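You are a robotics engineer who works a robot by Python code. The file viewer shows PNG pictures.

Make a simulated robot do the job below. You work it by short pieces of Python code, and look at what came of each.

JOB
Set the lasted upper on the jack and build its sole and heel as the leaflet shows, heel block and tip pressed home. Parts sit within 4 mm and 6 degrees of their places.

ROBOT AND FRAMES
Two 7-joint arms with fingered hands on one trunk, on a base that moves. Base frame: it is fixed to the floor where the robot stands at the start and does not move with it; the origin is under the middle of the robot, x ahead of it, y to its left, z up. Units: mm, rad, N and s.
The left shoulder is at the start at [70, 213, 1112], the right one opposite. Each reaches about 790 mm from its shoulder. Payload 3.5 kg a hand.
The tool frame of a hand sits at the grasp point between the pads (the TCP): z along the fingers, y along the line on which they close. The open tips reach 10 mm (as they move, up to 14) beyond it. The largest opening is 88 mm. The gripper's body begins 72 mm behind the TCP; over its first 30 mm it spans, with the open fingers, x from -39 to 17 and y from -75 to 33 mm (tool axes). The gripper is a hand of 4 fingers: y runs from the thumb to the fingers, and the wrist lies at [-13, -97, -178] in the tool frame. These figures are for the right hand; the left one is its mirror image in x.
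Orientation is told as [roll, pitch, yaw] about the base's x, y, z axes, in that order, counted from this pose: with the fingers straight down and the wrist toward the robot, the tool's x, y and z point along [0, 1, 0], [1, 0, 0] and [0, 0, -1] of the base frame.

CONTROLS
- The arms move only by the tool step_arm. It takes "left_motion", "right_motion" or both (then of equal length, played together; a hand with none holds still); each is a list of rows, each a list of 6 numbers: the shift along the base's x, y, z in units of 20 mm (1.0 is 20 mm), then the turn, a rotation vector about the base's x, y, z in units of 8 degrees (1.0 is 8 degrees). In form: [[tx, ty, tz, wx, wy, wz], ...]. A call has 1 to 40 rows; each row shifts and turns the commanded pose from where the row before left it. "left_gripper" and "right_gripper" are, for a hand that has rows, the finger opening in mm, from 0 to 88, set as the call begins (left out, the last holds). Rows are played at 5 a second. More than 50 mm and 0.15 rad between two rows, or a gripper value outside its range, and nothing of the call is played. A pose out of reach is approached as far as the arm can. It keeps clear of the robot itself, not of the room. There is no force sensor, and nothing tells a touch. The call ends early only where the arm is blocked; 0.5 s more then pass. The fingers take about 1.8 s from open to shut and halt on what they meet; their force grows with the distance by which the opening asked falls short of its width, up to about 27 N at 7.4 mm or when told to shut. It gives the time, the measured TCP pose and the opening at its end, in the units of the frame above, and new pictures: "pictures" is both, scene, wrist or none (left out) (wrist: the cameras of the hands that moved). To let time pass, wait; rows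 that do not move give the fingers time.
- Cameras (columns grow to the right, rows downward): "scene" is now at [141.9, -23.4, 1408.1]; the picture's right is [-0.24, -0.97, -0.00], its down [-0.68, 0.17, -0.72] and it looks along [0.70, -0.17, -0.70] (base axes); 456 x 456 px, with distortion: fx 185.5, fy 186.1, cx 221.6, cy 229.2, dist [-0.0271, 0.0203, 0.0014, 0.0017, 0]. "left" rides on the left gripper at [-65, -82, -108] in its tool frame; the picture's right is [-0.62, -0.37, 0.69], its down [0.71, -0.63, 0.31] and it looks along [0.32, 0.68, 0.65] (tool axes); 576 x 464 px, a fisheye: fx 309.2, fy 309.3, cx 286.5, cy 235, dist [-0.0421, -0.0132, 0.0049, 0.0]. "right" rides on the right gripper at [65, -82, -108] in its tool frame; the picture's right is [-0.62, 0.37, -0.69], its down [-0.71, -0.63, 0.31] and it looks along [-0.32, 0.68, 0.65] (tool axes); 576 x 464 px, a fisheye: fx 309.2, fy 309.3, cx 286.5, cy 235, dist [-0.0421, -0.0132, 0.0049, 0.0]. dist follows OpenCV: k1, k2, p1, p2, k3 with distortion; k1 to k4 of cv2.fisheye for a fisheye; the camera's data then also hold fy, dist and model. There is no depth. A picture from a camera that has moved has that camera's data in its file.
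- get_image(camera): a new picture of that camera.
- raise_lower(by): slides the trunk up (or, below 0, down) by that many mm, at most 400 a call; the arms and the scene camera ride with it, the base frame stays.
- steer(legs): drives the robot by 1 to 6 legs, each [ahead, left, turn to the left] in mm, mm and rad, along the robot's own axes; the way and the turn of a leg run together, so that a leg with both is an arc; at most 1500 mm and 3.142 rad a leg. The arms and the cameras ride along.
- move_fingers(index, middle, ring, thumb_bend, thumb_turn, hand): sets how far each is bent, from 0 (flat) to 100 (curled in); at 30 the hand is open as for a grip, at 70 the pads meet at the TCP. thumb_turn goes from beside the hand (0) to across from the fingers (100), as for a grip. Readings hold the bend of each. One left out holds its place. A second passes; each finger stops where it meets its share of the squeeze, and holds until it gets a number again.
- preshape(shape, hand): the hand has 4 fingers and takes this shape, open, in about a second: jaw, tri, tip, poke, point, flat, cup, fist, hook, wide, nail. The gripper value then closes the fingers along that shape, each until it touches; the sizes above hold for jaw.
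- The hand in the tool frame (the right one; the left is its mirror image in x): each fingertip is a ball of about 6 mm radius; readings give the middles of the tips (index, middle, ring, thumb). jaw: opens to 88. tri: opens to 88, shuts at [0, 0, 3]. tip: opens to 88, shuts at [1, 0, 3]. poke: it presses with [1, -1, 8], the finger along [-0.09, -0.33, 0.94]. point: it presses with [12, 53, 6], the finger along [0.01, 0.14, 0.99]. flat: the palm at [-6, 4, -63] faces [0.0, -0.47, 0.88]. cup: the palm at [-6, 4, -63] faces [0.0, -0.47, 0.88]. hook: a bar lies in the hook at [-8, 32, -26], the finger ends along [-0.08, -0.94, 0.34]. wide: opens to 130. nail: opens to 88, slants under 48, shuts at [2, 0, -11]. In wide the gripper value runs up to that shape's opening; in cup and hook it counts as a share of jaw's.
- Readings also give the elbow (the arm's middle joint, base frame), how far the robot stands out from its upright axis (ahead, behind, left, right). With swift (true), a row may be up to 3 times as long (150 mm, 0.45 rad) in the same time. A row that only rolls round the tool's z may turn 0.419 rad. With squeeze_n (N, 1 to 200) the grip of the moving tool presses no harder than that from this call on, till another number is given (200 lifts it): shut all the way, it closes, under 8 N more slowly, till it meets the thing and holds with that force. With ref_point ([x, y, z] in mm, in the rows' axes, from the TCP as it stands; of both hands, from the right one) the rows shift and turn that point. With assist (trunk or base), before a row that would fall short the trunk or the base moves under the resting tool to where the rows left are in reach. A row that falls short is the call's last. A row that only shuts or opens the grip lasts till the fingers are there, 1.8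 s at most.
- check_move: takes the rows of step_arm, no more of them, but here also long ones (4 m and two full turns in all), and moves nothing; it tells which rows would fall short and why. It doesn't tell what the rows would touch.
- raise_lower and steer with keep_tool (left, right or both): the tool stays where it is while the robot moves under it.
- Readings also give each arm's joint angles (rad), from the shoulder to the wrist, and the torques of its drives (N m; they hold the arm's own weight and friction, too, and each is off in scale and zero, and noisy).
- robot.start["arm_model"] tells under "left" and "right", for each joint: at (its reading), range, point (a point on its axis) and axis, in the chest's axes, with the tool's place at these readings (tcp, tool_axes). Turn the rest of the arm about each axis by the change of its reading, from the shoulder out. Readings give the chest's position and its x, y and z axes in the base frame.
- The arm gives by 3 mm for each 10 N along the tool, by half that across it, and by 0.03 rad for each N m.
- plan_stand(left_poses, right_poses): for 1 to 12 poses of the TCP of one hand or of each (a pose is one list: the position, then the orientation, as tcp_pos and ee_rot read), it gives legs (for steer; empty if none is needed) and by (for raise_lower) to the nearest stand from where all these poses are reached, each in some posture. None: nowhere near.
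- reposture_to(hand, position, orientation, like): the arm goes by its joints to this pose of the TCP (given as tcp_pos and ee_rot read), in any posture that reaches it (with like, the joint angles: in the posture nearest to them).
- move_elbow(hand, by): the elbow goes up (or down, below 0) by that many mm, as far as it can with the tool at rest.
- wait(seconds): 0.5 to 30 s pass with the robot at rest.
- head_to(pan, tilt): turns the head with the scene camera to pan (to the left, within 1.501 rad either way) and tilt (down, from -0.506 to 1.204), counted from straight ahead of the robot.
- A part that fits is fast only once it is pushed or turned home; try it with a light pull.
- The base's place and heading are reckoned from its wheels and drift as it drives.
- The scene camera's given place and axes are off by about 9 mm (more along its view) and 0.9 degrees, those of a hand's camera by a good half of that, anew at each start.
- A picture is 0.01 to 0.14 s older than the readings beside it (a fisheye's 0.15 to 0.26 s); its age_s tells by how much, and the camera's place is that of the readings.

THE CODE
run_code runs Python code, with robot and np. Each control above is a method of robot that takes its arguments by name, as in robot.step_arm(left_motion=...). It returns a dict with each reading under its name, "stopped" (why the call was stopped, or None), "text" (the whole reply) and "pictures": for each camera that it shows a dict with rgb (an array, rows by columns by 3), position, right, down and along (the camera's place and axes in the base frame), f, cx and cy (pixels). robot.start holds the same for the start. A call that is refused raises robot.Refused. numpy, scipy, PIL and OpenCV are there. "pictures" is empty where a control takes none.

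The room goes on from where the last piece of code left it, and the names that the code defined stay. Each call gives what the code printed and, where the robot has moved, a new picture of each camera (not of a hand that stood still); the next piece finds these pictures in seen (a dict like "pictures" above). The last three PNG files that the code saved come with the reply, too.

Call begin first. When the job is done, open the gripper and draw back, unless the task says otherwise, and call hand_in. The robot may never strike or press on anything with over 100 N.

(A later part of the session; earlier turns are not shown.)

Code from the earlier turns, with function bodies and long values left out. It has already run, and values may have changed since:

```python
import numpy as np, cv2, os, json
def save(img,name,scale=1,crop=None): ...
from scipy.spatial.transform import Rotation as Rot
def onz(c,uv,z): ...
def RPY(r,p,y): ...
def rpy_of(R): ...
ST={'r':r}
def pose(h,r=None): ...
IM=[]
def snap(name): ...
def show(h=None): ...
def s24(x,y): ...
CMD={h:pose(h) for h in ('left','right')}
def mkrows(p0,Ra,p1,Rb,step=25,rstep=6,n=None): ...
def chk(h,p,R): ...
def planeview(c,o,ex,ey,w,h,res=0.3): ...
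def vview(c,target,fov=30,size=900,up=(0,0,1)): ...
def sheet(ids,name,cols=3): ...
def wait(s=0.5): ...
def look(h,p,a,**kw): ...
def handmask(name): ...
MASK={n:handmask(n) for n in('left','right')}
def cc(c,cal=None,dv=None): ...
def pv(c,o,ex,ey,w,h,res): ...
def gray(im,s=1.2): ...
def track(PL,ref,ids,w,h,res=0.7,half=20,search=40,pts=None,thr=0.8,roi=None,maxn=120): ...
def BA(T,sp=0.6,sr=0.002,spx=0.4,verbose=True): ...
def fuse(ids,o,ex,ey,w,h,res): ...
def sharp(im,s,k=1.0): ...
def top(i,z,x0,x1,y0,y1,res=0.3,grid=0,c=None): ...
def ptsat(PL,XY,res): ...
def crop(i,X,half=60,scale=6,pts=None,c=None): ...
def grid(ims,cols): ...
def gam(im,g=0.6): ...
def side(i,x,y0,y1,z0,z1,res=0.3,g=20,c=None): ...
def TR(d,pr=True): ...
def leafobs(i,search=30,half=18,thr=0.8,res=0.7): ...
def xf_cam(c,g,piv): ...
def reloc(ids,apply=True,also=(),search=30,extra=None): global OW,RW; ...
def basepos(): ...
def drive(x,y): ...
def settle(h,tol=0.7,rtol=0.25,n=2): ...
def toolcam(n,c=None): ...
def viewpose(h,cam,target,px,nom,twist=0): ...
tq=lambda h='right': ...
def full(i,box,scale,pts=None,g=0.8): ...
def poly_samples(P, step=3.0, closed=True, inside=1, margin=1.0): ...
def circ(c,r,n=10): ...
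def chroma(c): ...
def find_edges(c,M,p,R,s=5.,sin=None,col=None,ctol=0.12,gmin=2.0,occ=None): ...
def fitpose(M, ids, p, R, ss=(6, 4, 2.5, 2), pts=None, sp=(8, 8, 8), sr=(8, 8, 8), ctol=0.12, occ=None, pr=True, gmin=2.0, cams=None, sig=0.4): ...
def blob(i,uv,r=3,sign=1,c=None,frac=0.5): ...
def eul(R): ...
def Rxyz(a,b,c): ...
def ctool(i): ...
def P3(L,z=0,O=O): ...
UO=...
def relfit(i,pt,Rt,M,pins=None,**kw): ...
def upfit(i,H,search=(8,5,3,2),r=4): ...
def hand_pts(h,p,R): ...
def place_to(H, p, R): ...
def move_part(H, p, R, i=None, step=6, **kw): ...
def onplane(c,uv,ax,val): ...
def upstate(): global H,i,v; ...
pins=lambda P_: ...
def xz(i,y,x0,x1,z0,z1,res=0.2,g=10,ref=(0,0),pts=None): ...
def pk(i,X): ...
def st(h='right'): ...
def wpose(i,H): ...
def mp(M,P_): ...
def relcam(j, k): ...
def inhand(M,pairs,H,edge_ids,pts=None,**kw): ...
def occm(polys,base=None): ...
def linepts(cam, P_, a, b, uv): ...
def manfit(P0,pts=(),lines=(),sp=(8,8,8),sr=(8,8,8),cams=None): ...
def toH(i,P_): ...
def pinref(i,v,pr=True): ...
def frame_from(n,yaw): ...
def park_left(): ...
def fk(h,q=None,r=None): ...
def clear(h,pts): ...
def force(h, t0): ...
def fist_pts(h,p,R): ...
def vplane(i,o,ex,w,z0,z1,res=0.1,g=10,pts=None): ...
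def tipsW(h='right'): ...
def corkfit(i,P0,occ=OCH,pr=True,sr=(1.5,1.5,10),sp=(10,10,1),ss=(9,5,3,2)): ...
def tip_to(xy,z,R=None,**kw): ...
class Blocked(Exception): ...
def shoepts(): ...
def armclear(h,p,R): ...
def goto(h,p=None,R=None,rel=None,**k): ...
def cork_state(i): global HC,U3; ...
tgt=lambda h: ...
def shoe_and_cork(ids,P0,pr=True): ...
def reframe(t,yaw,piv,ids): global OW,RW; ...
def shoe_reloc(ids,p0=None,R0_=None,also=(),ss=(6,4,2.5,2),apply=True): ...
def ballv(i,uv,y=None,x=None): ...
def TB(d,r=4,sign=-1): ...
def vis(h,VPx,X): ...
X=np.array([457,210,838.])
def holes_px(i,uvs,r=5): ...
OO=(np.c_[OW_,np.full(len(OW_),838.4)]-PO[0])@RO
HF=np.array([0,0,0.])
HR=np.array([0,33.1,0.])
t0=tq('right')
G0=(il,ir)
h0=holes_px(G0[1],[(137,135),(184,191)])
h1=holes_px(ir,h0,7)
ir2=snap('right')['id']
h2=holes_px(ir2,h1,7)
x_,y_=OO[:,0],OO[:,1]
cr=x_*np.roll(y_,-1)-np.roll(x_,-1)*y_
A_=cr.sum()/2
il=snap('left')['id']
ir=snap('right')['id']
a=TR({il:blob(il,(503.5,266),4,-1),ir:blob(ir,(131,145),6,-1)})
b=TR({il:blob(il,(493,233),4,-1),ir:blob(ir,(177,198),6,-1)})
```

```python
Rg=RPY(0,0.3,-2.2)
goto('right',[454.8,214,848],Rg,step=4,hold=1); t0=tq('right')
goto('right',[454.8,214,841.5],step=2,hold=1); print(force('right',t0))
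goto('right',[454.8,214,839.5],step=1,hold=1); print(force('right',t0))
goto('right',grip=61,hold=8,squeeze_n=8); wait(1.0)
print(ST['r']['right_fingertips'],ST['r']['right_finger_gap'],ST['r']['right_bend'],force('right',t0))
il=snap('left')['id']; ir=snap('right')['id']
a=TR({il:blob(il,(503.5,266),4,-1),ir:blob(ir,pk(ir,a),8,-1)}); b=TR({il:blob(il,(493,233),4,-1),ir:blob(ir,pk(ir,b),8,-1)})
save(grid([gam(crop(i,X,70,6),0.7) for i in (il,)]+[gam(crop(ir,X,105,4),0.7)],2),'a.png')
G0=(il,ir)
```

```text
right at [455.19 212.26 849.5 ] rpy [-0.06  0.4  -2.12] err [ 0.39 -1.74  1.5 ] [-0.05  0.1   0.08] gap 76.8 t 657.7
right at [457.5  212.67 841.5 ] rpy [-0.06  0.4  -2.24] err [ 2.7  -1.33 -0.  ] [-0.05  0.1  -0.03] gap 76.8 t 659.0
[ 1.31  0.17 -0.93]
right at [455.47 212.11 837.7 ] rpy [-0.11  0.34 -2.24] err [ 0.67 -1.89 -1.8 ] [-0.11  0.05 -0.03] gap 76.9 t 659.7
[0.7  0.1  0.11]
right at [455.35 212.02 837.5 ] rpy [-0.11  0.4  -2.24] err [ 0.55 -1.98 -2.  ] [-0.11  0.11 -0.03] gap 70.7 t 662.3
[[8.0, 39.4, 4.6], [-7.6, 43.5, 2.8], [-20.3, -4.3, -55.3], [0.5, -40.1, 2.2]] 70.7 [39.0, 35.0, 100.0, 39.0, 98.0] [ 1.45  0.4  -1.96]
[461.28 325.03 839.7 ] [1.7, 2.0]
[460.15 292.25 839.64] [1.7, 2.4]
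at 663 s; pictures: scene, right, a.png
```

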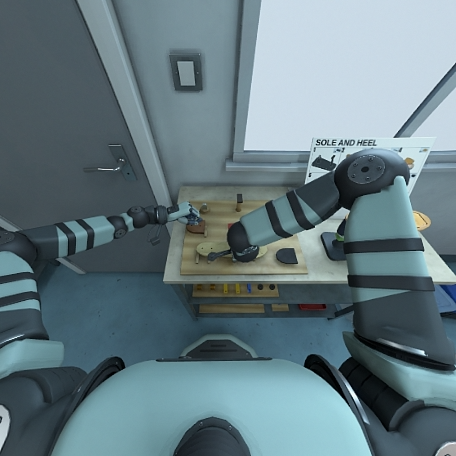

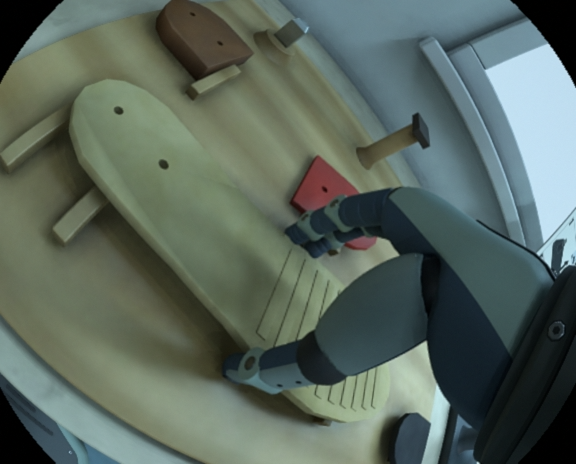

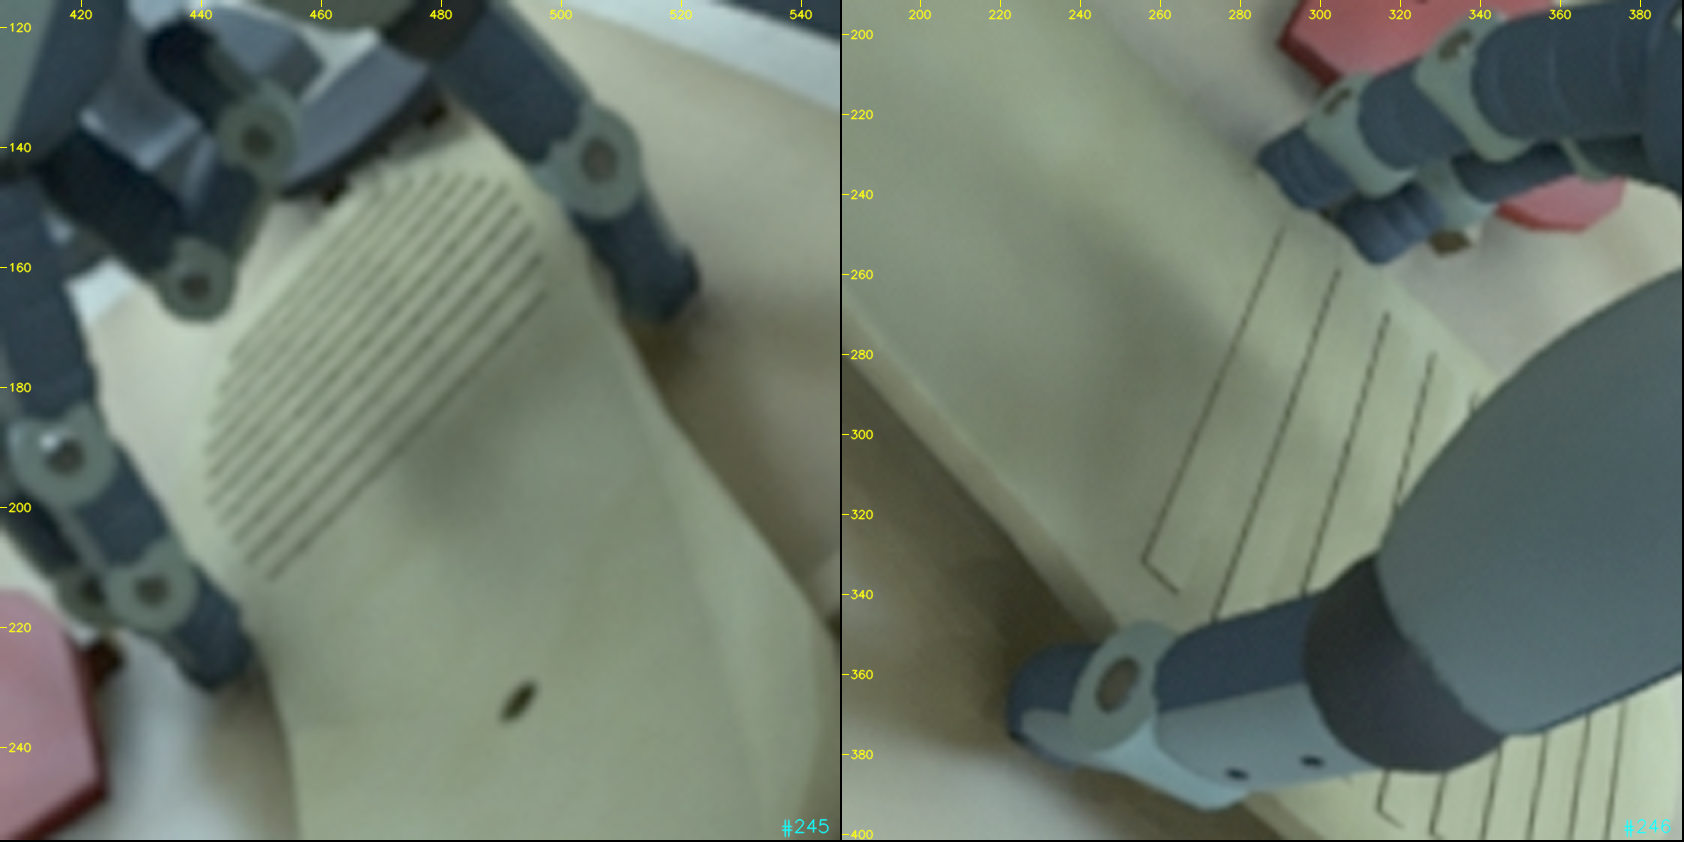

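```python
h0=holes_px(G0[1],[(119,110),(164,164)]); print(h0.ravel())
goto('right',rel=[0,0,15],step=3,hold=1); wait(0.5)
ir=snap('right')['id']; il=snap('left')['id']; h1=holes_px(ir,h0,9); print(h1.ravel(),force('right',t0),ST['r']['right_finger_gap'],ST['r']['right_bend'])
wait(2.0); ir2=snap('right')['id']; h2=holes_px(ir2,h1,9); print(h2.ravel(),ST['r']['right_finger_gap'])
save(grid([gam(crop(il,X,110,4),.7),gam(crop(ir2,X,200,2.2),.7)],2),'a.png')
```

```text
[118.88 110.77 163.78 164.72]
right at [455.15 211.45 855.5 ] rpy [-0.11  0.4  -2.24] err [ 0.35 -2.55  1.  ] [-0.11  0.11 -0.03] gap 66.9 t 664.6
[121.9  105.58 166.44 161.33] [ 0.83 -0.01 -2.24] 66.7 [39.0, 35.0, 100.0, 42.0, 98.0]
[121.88 105.78 166.4  161.42] 66.7
at 667 s; pictures: scene, right, a.png
```

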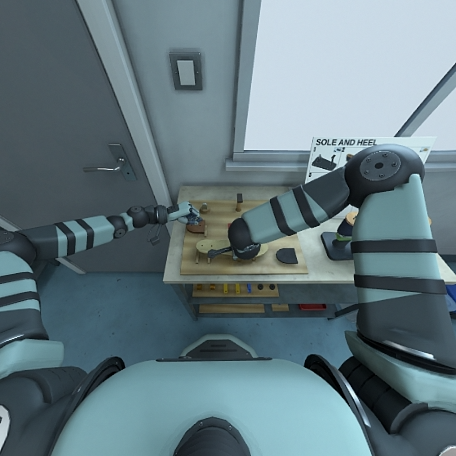

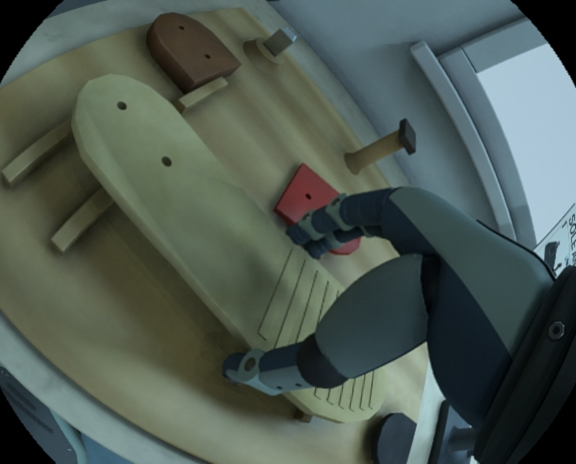

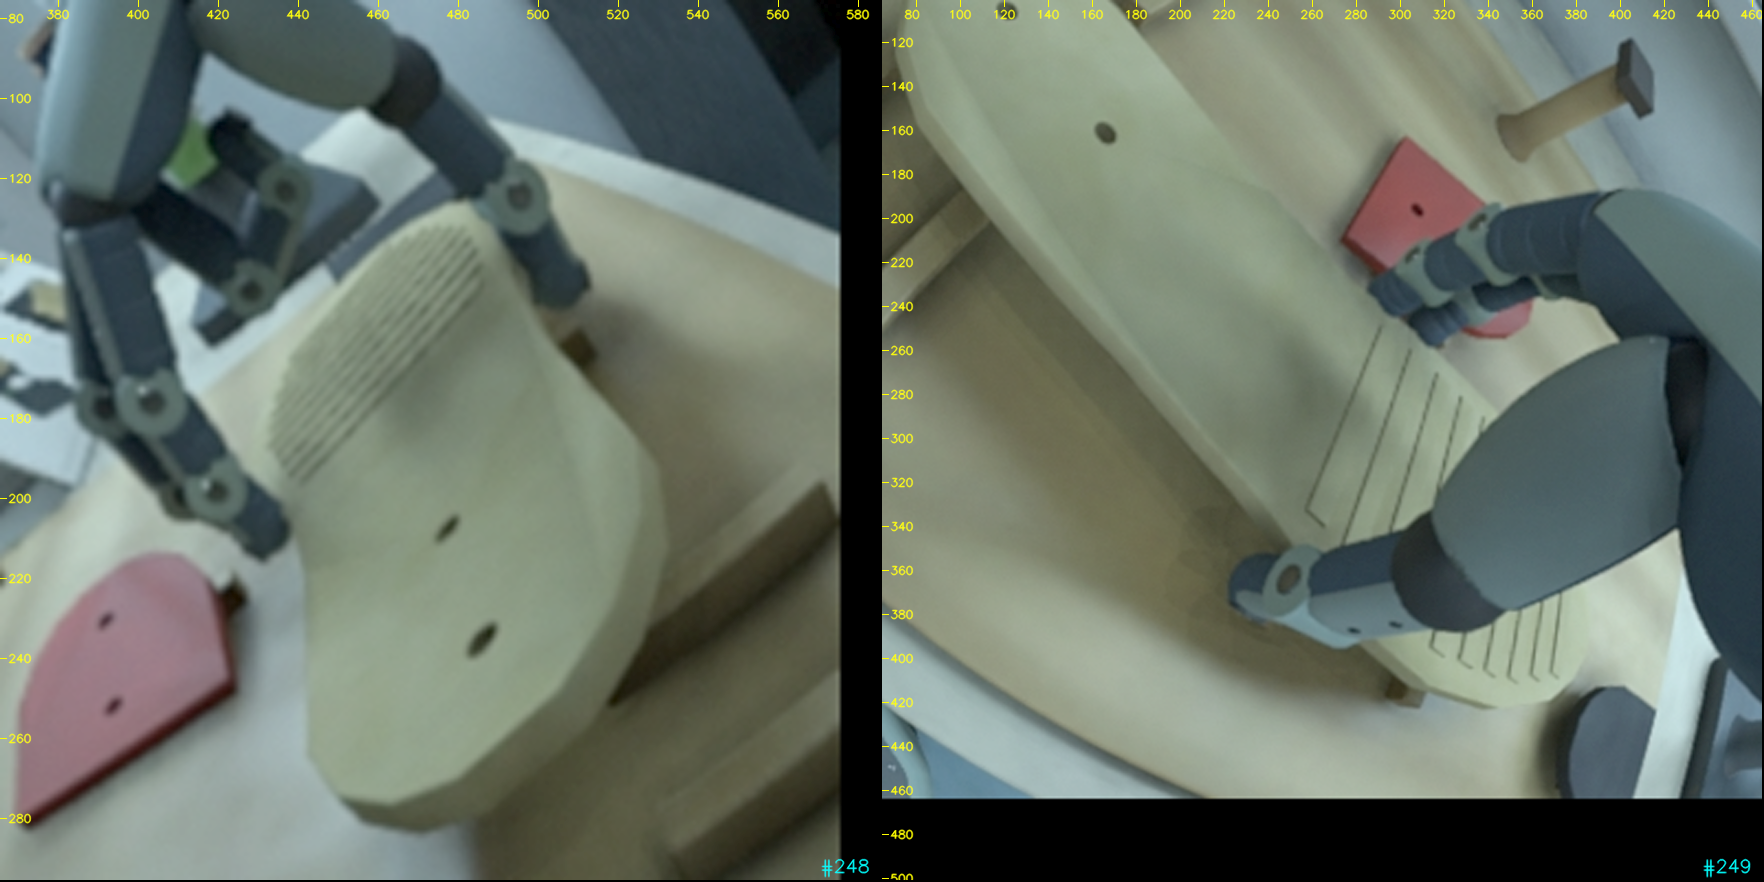

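```python
goto('left',rel=[10,70,60],quiet=True); park_left()
goto('right',rel=[0,0,30],step=6,quiet=True)
ir=snap('right')['id']; h1=holes_px(ir,h2,9); print(h1.ravel())
goto('right',[455,190,1045],step=12,hold=1); wait(0.5)
ir=snap('right')['id']; h2=holes_px(ir,h1,9); print(h2.ravel(),ST['r']['right_finger_gap'])
```

```text
[120.86 107.15 165.35 162.32]
right at [ 455.62  186.8  1046.5 ] rpy [-0.11  0.4  -2.24] err [ 0.62 -3.2   1.5 ] [-0.11  0.11 -0.03] gap 71.9 t 678.5
[120.57 108.59 165.64 164.07] 71.9
at 679 s; pictures: scene, right, left
```

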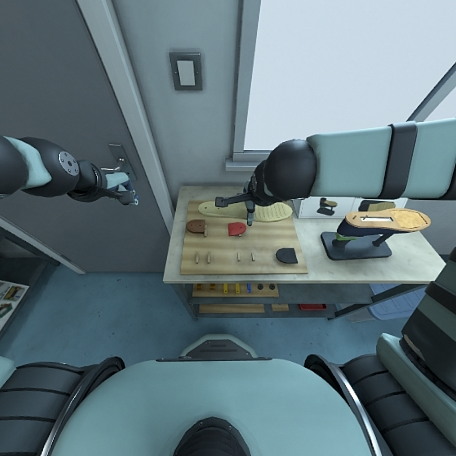

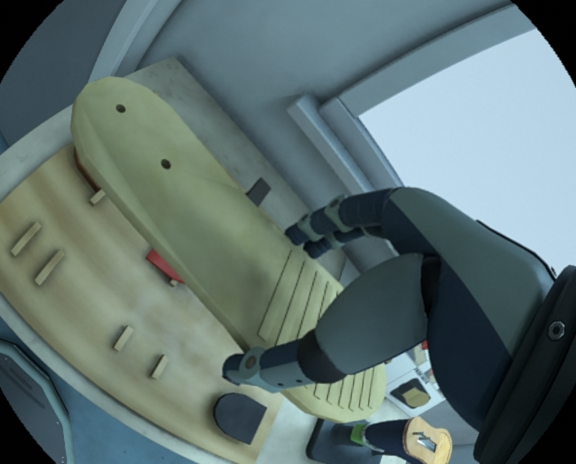

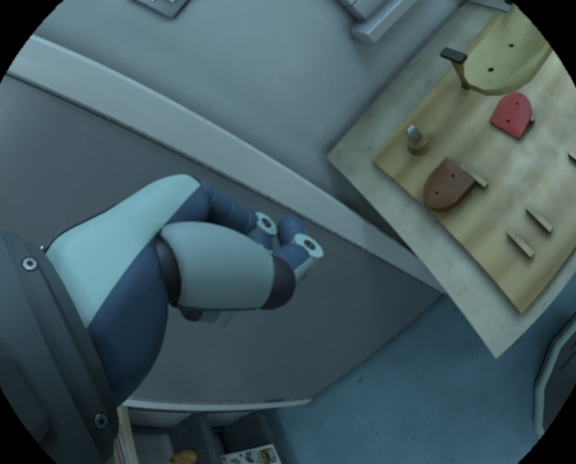

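```python
print(ST['r']['right_fingertips'],ST['r']['right_bend'])
save(grid([gam(full(i,(200,200,360,400),3.5),.7) for i in (G0[1],249,ir)],3),'a.png')
```

```text
[[6.7, 39.8, 4.7], [-7.6, 43.5, 2.8], [-21.6, -2.7, -56.1], [-0.2, -40.5, 2.6]] [39.0, 35.0, 100.0, 38.0, 99.0]
at 679 s; pictures: a.png
```

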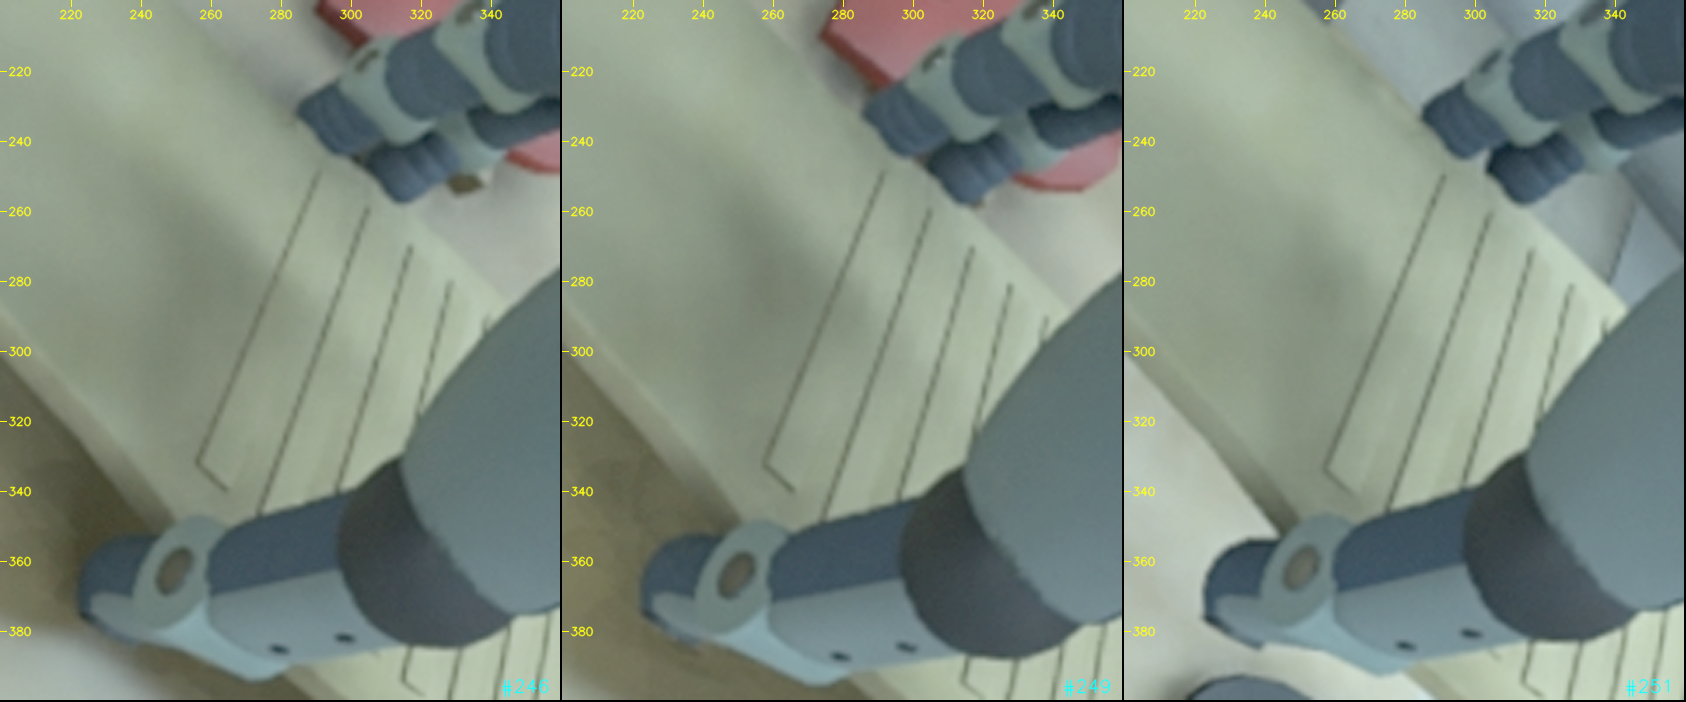

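```python
r=drive(-2,-20)
ir=snap('right')['id']; h1=holes_px(ir,h2,9); print(h1.ravel(),ST['r']['right_finger_gap'])
print(pose('right')[0],rpy_of(pose('right')[1]),pose('left')[0])
```

```text
base [  1.3  -23.12  -0.01] stopped None
[124.62 102.27 168.98 160.24] 70.9
[ 452.63 -105.04 1046.1 ] [-0.    0.4  -2.35] [ 426.45  180.83 1091.5 ]
at 682 s; pictures: scene, right, left
```

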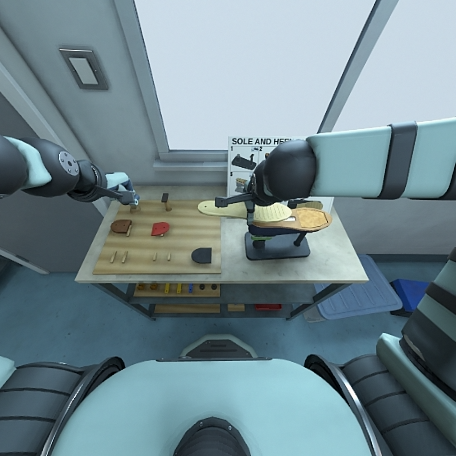

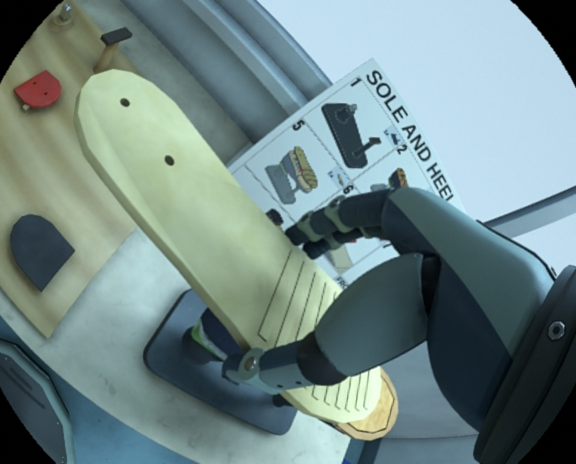

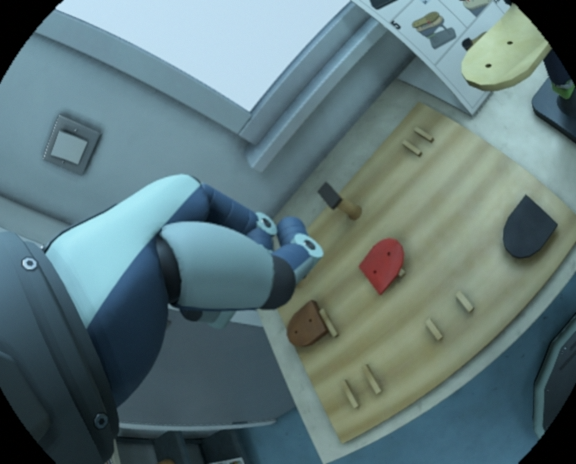

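```python
for px,nom in (((450,300),(0,0,-40)),((470,290),(0,0,-20)),((440,330),(0,0,-60)),((480,280),(0,0,-50))):
    V=viewpose('left',np.array([474,-148,1150.]),[474,-148,1000],px,nom)
    F=fist_pts('left',*V); print(V[0],rpy_of(V[1]),'low',F[np.argsort(F[:,2])[:2]].ravel(),'ymin',F[:8,1].min(),'wrist',F[-1]); print(chk('left',V[0],V[1])[:60])
```

```text
[ 545.33 -145.   1018.61] [ -6.18  15.42 -40.84] low [ 598.07 -137.91 1014.85  559.1  -185.71 1021.28] ymin -190.2738989500225 wrist [ 530.87  -90.09 1213.65]
every row is in reach
left fingertips at the last pose, as n
[ 546.09 -114.   1023.49] [ -2.08  14.13 -20.26] low [ 593.52  -89.57 1023.27  572.58 -147.89 1025.45] ymin -150.41257458046525 wrist [ 505.21  -78.18 1219.21]
every row is in reach
left fingertips at the last pose, as n
[ 536.35 -180.1  1017.94] [-11.04  12.34 -61.2 ] low [ 588.29 -191.14 1012.75  536.18 -222.68 1024.35] ymin -227.25646484453972 wrist [ 549.49 -106.75 1206.91]
left hand would fall short: row 10 (row 10: the arm would me
[ 557.79 -151.55 1026.21] [  0.57  14.07 -49.93] low [ 563.5  -194.21 1027.17  611.04 -154.42 1027.77] ymin -203.83865053227288 wrist [ 533.69 -105.46 1222.57]
left hand would fall short: row 10 (row 10: the arm would me
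at 682 s; pictures: scene
```

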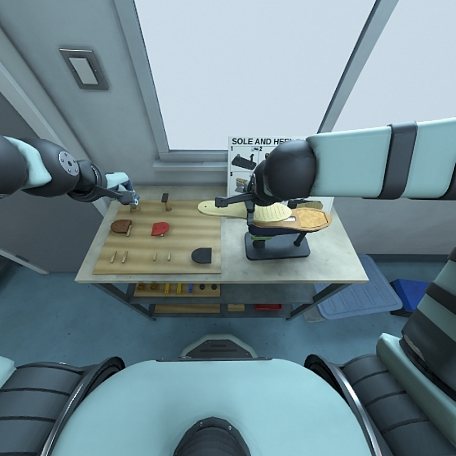

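```python
Rg=RPY(-2,0.3,-1.5)
print(chk('right',np.array([470,-316,1020.]),Rg))
goto('right',[470,-316,1045],Rg,step=12); goto('right',[470,-316,1020],step=8,hold=1)
VT=viewpose('left',np.array([474,-148,1152.]),[474,-148,1000],(470,290),(0,0,-20))
goto('left',VT[0]+[0,40,70],VT[1],quiet=True); goto('left',VT[0],VT[1],step=15); wait(0.5)
il=snap('left')['id']; ir=snap('right')['id']
h2=holes_px(ir,h1,9); print(h2.ravel())
Xp=np.array([474,-190,1000.])
save(grid([crop(il,Xp,130,3.3),crop(ir,Xp,110,3.9)],2),'a.png')
```

```text
every row is in reach
right fingertips at the last pose, as now bent (base frame): [[804.0, -600.0, 1016.0], [811.0, -613.0, 1017.0], [767.0, -632.0, 1077.0], [727.0, -619.0, 1018.0]]
right at [ 470.34 -315.63 1044.4 ] rpy [-2.23  0.34 -1.2 ] err [ 0.34  0.37 -0.6 ] [-0.23  0.05  0.3 ] gap 70.9 t 686.9
right at [ 470.4  -317.06 1020.8 ] rpy [-2.23  0.34 -1.2 ] err [ 0.4  -1.06  0.8 ] [-0.23  0.05  0.3 ] gap 70.9 t 688.0
left at [ 546.98 -113.51 1022.5 ] rpy [ -2.18  14.15 -20.34] err [ 0.89  0.49 -2.99] [-0.08  0.06 -0.06] gap 0.1 t 693.9
[126.9  100.31 170.95 158.93]
at 694 s; pictures: scene, right, left, a.png
```

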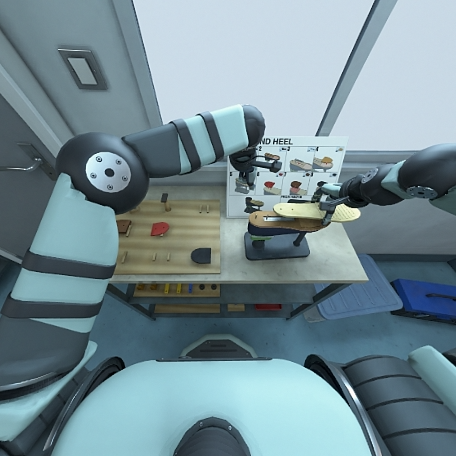

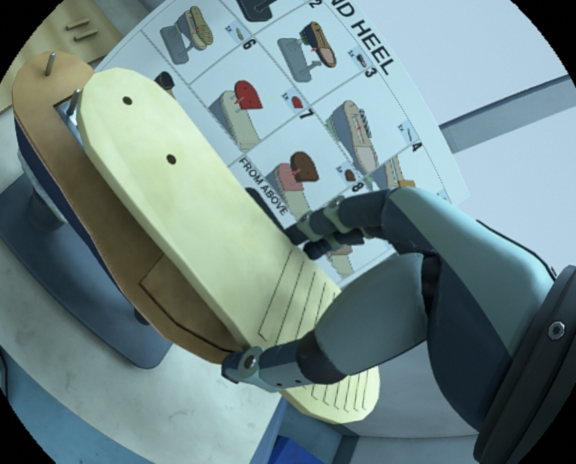

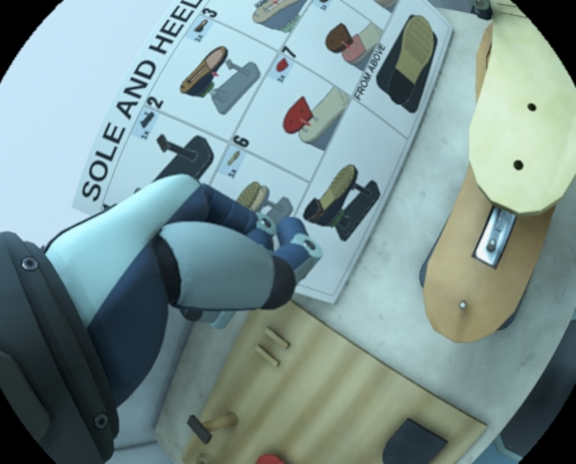

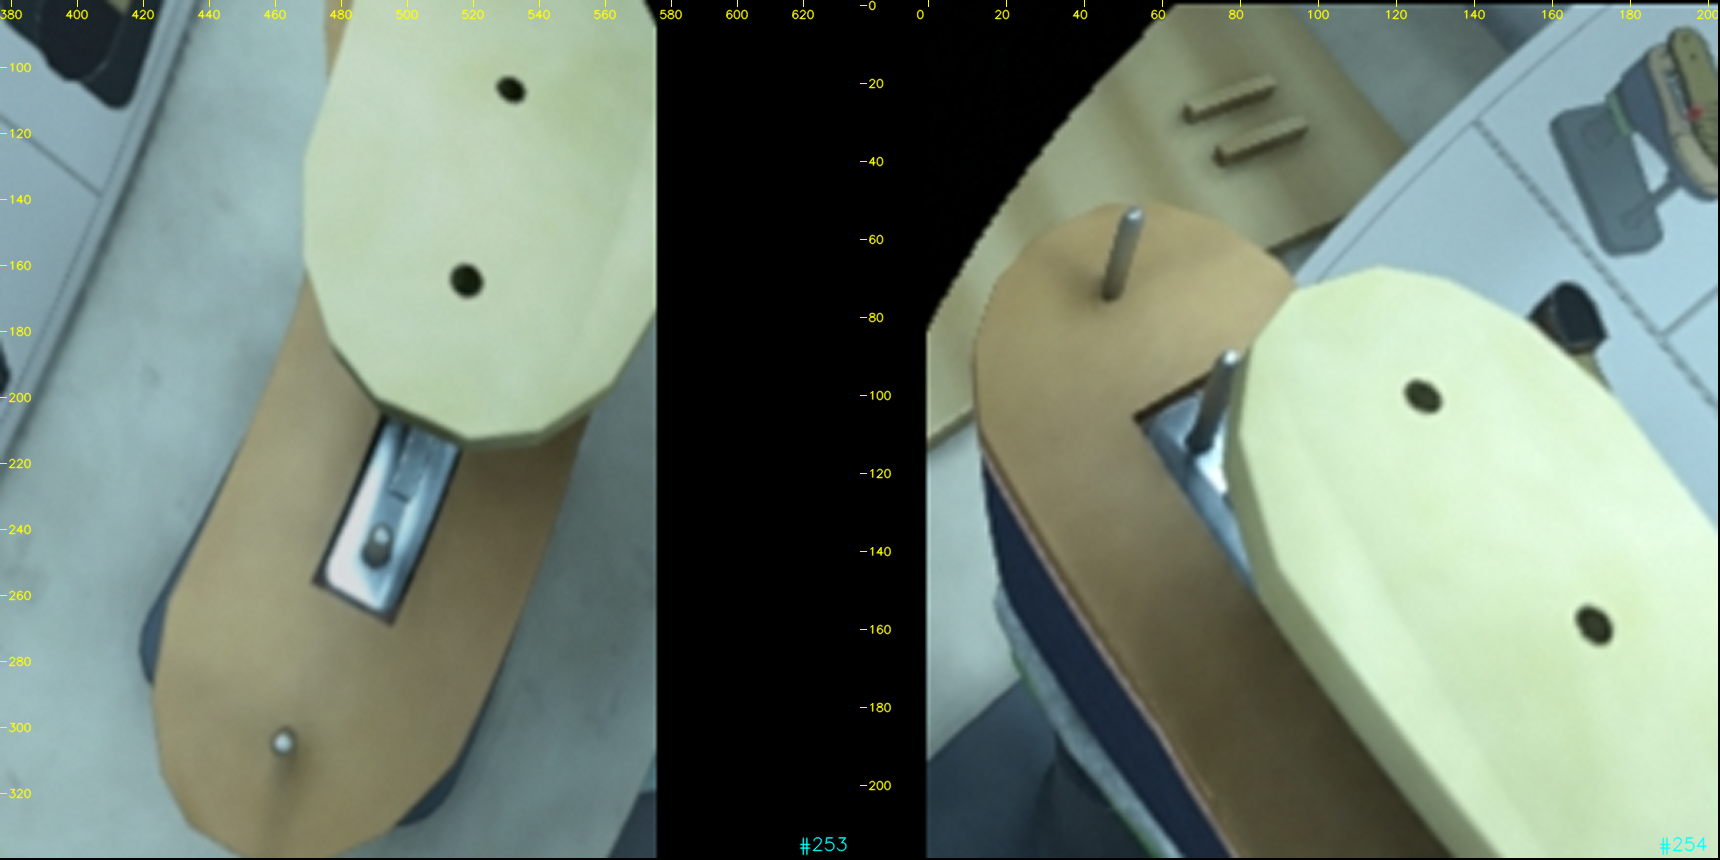

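```python
pr_l=blob(il,(462.5,304.7),3); pf_l=blob(il,(492,242.5),2.5); print(pr_l,pf_l)
pr=TR({il:pr_l,ir:blob(ir,(53,53.5),2.5)}); pf=TR({il:pf_l,ir:blob(ir,(78,90),2.5)})
hr_l=blob(il,(518,164.5),7,-1); hf_l=blob(il,(531.5,106.7),7,-1)
hr=TR({il:hr_l,ir:h2[0]}); hf=TR({il:hf_l,ir:h2[1]})
print('pins',pr-pf,np.linalg.norm(pr-pf),'holes',hr-hf,np.linalg.norm(hr-hf))
MO=poly_samples(OO)
d=hr-hf; R_=Rxyz(np.degrees(np.arcsin(d[2]/33)),0,np.degrees(np.arctan2(-d[0],d[1]))) if False else Rot.from_euler('xyz',[np.arcsin(d[2]/33),0,np.arctan2(-d[0],d[1])]).as_matrix()
pts=[(il,HR,hr_l,.3),(il,HF,hf_l,.3),(ir,HR,h2[0],.3),(ir,HF,h2[1],.3)]
PO=fitpose(MO,[il,ir],hf,R_,ss=(4,3,2),pts=pts,sp=(2,2,2),sr=(3,3,2),occ={j:MASK[IM[j]['name']] for j in (il,ir)},ctol=0.12)
Wo=PO[0]+OO@PO[1].T
save(grid([full(il,(376,0,576,250),3.5,pts=Wo),full(ir,(60,40,400,440),2.2,pts=Wo)],2),'a.png')
```

```text
[462.01 304.44] [491.97 241.75]
[ 476.37 -140.03  996.24] [0.4, 0.3]
[ 475.68 -173.23  996.79] [0.3, 0.2]
[ 475.27 -204.85 1022.09] [0.2, 0.2]
[ 474.22 -237.93 1021.16] [0.0, 0.0]
pins [ 0.69 33.2  -0.54] 33.20849866702832 holes [ 1.05 33.08  0.94] 33.10942099812943
fit p [ 474.26 -237.89 1020.89] rot [ 1.98  2.75 -1.51] sd [0.07 0.06 0.08 0.04 0.17 0.04] {253: (15, 0.56), 254: (101, 0.31)}
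    pt 253 [0.04 0.01]
    pt 253 [-0.14  0.33]
    pt 254 [-0.41  0.11]
    pt 254 [-0.31  0.17]
at 694 s; pictures: a.png
```

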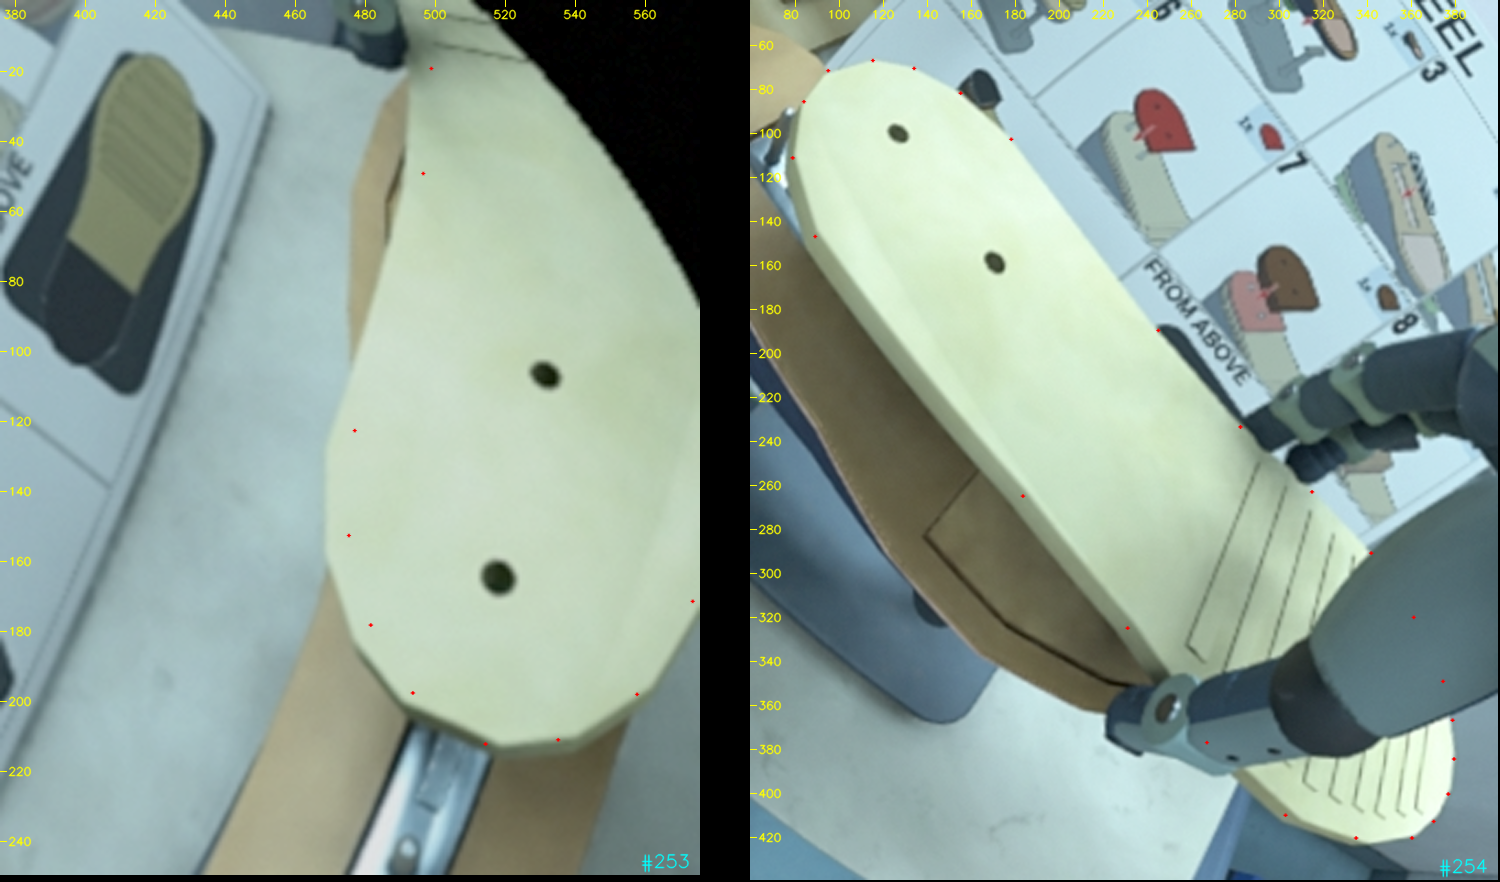

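```python
UOa=np.array(UO,float)
MO=poly_samples(UOa)
R_=Rot.from_euler('xyz',[2,9,-1.5],degrees=True).as_matrix()
PO=fitpose(MO,[il,ir],hf,R_,ss=(5,3,2),pts=pts,sp=(2,2,2),sr=(3,5,2),occ={j:MASK[IM[j]['name']] for j in (il,ir)},ctol=0.12)
Wo=PO[0]+UOa@PO[1].T
save(grid([full(il,(376,0,576,250),3.5,pts=Wo),full(ir,(60,40,400,440),2.2,pts=Wo)],2),'a.png')
```

```text
fit p [ 474.44 -238.02 1020.78] rot [ 1.77  9.55 -1.61] sd [0.04 0.05 0.06 0.04 0.06 0.03] {253: (53, 0.28), 254: (140, 0.21)}
    pt 253 [-0.63 -0.35]
    pt 253 [-0.45  0.11]
    pt 254 [0.14 0.35]
    pt 254 [0.03 0.32]
at 694 s; pictures: a.png
```

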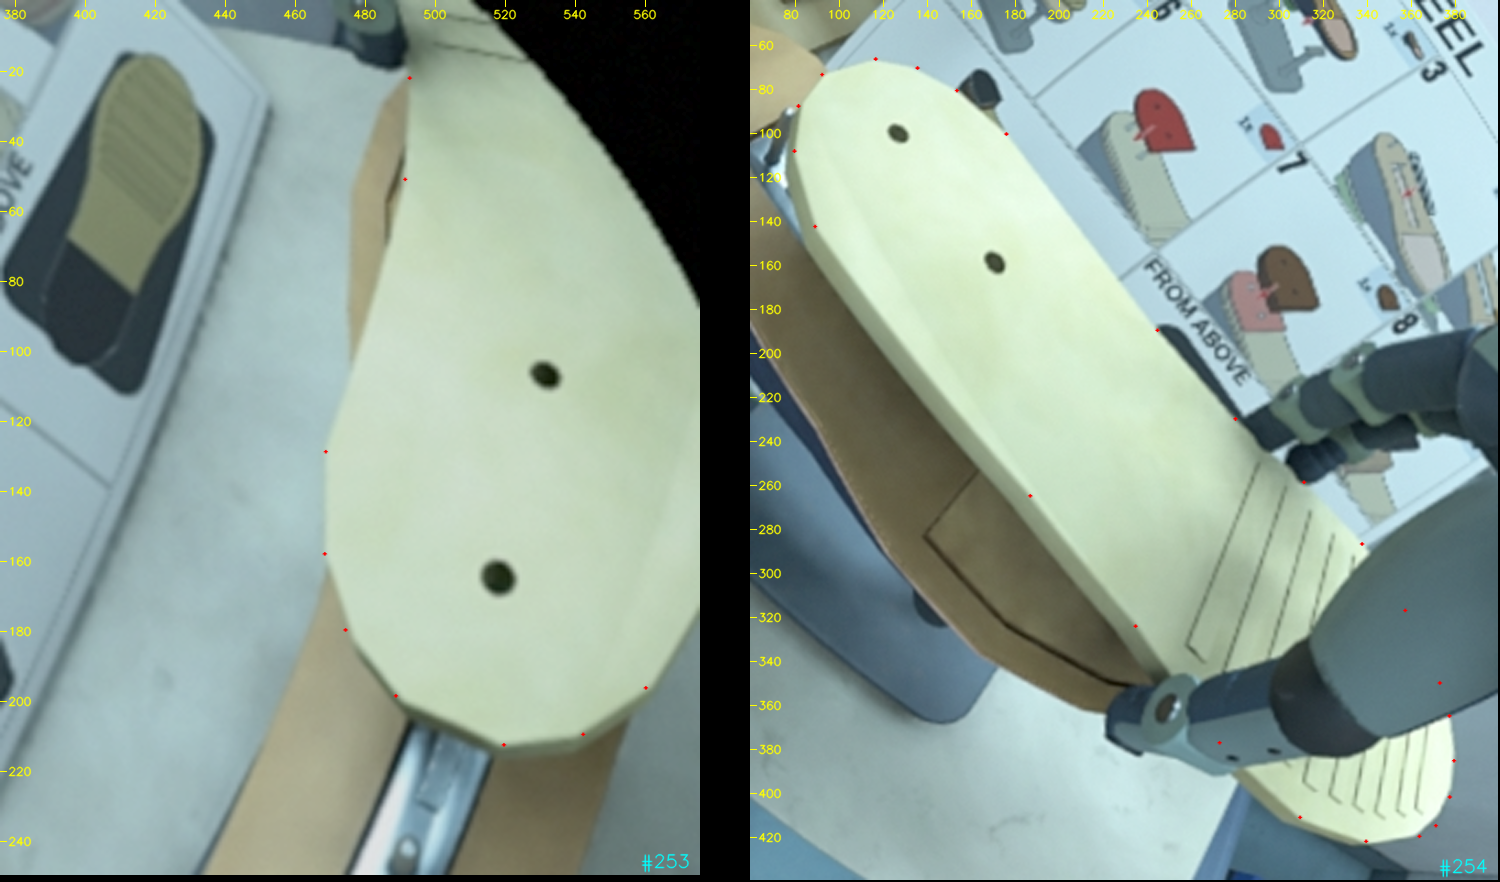

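```python
H=toH(ir,PO)
pyaw=np.degrees(np.arctan2(-(pr-pf)[0],(pr-pf)[1])); print(pyaw)
RT=Rot.from_euler('xyz',[0.3,0,pyaw],degrees=True).as_matrix()
gp,gR=place_to(H,np.r_[pf[:2],1010.],RT); print(gp,rpy_of(gR)); print(chk('right',gp,gR))
PIN0=(il,pr_l,pf_l,pr.copy(),pf.copy())
p0,Ra=CMD['right']; tp,tR=ctool(ir); dp=gp-tp; Rn=gR@tR.T@Ra
goto('right',p0+dp*[1,0,0.7],Rn,step=4,rstep=1.5,hold=1)
goto('right',p0+dp,Rn,step=6,hold=1); wait(0.5)
il=snap('left')['id']; ir=snap('right')['id']
h2=holes_px(ir,h2,9); print(h2.ravel())
save(grid([full(il,(400,180,560,360),4.5,pts=[pr,pf]),full(ir,(20,40,260,260),3.7,pts=[pr,pf])],2),'a.png')
```

```text
-1.1835272603318943
[ 472.82 -252.62 1010.08] [-3.63 -9.27 -0.5 ]
every row is in reach
right fingertips at the last pose, as now bent (base frame): [[797.0, -536.0, 1012.0], [804.0, -551.0, 1014.0], [750.0, -570.0, 1066.0], [720.0, -556.0, 1000.0]]
right at [ 470.56 -317.29 1013.5 ] rpy [-3.44 -9.05 -0.69] err [-1.59 -1.29 -0.23] [0.08 0.19 0.15] gap 68.6 t 696.2
right at [ 472.44 -251.33 1011.5 ] rpy [-3.44 -9.05 -0.69] err [ 0.29 -0.07  0.46] [0.08 0.19 0.15] gap 69.8 t 698.8
[130.04  96.23 174.23 157.51]
at 699 s; pictures: scene, right, a.png
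```

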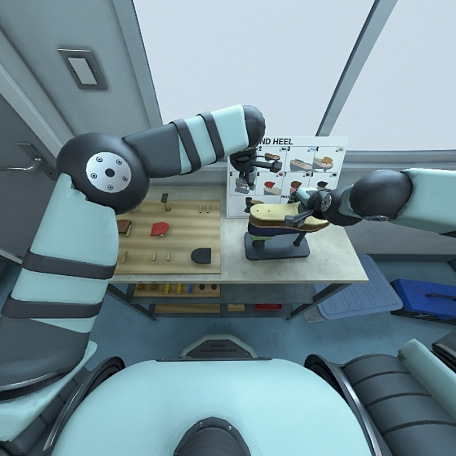

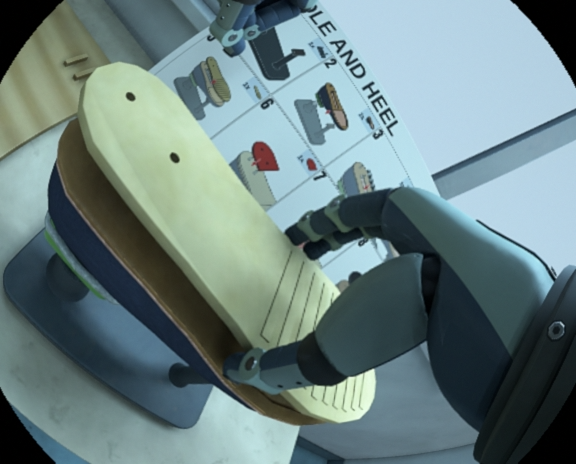

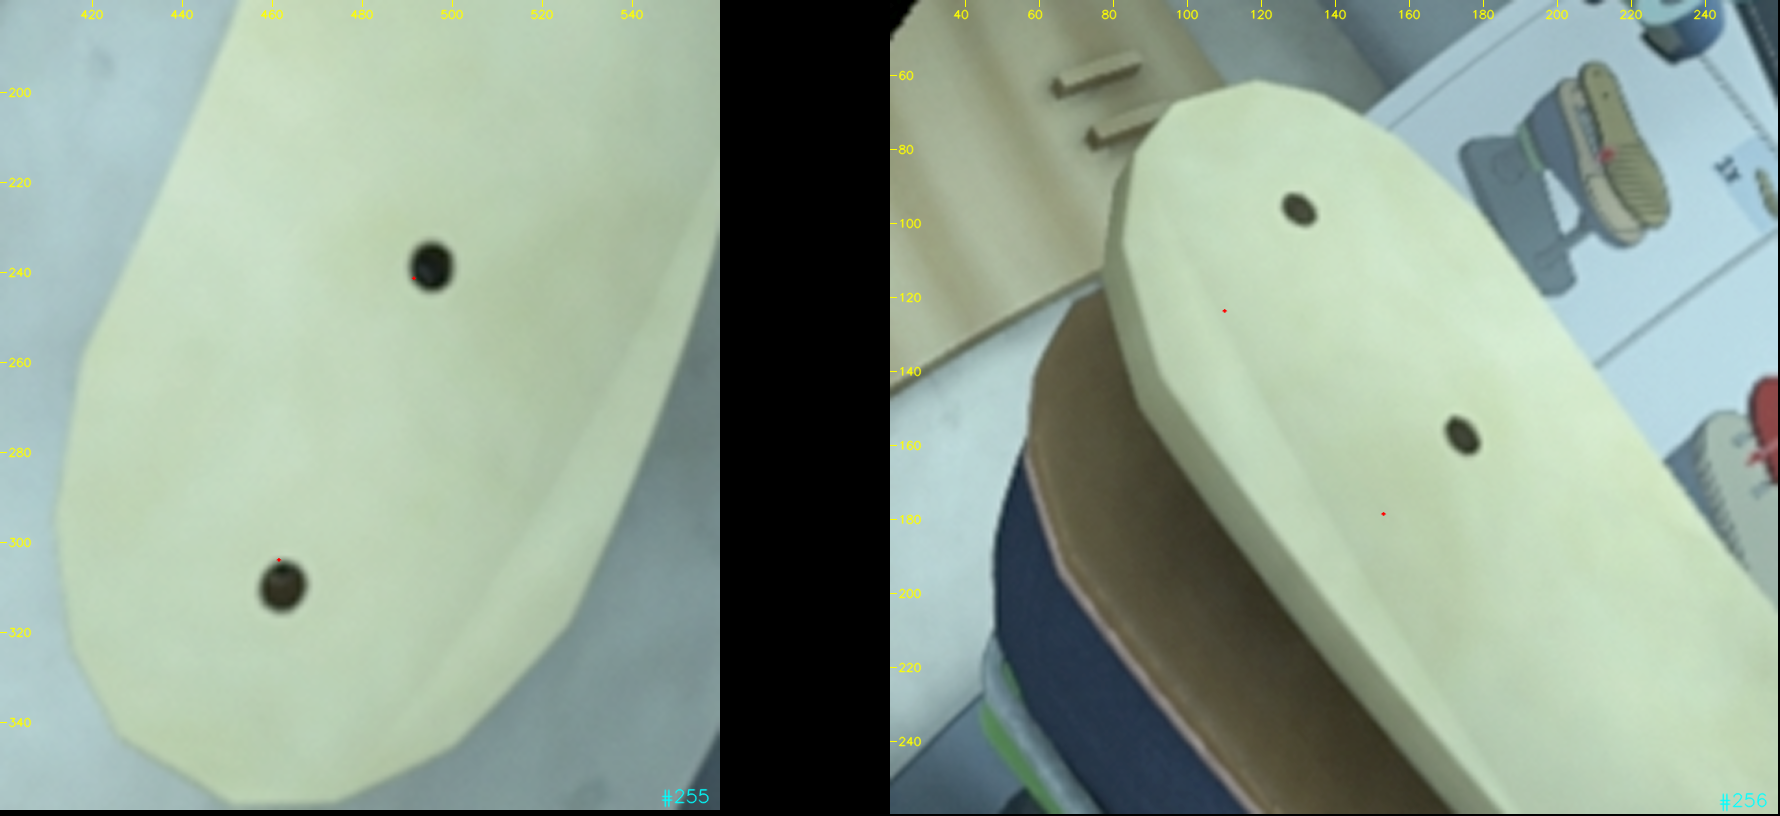

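```python
def imshift(i,j,box):
    x0,y0,x1,y1=box; A=cv2.cvtColor(IM[i]['rgb'],cv2.COLOR_RGB2GRAY).astype(np.float32); B=cv2.cvtColor(IM[j]['rgb'],cv2.COLOR_RGB2GRAY).astype(np.float32)
    W=np.array([[1,0,x0],[0,1,y0]],np.float32)
    try:
        cc_,W=cv2.findTransformECC(A[y0:y1,x0:x1],B,W,cv2.MOTION_TRANSLATION,(3,60,1e-5),None,3)
    except cv2.error: return np.array([np.nan,np.nan])
    return np.array([W[0,2]-x0,W[1,2]-y0])
BGB=[(315,150,385,240),(280,70,350,150),(240,315,300,380),(380,410,460,462)]
def align(il,ir,ul,ur,rl=7,rr=7,boxes=BGB,pr_=True):
    i0,prl,pfl,pr,pf=PIN0
    S=np.array([imshift(i0,il,b) for b in boxes]); s=np.nanmedian(S,0)
    ul=[blob(il,u,rl,-1) for u in ul]; ur=[blob(ir,u,rr,-1) for u in ur]
    c0=cc(i0); out=[]
    for k,(pl,P) in enumerate(((prl,pr),(pfl,pf))):
        Z=TR({il:ul[k],ir:ur[k]},False); Hh=onz(c0,ul[k]-s*1.3,Z[2]); Pp=onz(c0,pl,P[2]); out.append((Hh,Pp))
    e=[p-h for h,p in out]
    yaw=np.degrees(np.arctan2(-(out[0][1]-out[1][1])[0],33.1)-np.arctan2(-(out[0][0]-out[1][0])[0],33.1))
    if pr_: print('bg shift',S.round(2).tolist(),'\n pin-hole rear',e[0],'front',e[1],'yaw %.2f'%yaw,'px',np.round(ul,1).tolist(),np.round(ur,1).tolist())
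    return e,yaw,ul,ur,out
e,yaw,ul,ur,out=align(il,ir,[(462.5,310),(495.5,239)],h2)
print(IM[il]['tcp']-IM[PIN0[0]]['tcp'])
pts=[(il,HR,ul[0],.3),(il,HF,ul[1],.3),(ir,HR,ur[0],.3),(ir,HF,ur[1],.3)]
PO=fitpose(MO,[il,ir],*wpose(ir,H),ss=(5,3,2),pts=pts,sp=(3,3,3),sr=(3,3,2),occ={j:MASK[IM[j]['name']] for j in (il,ir)},ctol=0.12)
```

```text
bg shift [[-0.20999999344348907, 0.15000000596046448], [-0.14000000059604645, 0.07000000029802322], [-0.14000000059604645, 0.10000000149011612], [0.009999999776482582, 0.2199999988079071]] 
 pin-hole rear [  1.47  -0.82 -19.87] front [  1.08  -1.07 -17.9 ] yaw -0.68 px [[462.5, 310.0], [495.5, 238.8]] [[130.0, 96.2], [174.2, 157.5]]
[-0.12 -0.08  0.  ]
fit p [ 474.7  -172.77 1014.79] rot [ 2.85  1.72 -0.22] sd [0.03 0.05 0.04 0.04 0.06 0.04] {255: (82, 0.27), 256: (131, 0.32)}
    pt 255 [ 0.17 -1.78]
    pt 255 [-0.01 -2.05]
    pt 256 [-1.25 -2.07]
    pt 256 [-0.51 -0.88]
at 699 s; pictures: none, as the robot has not moved
```

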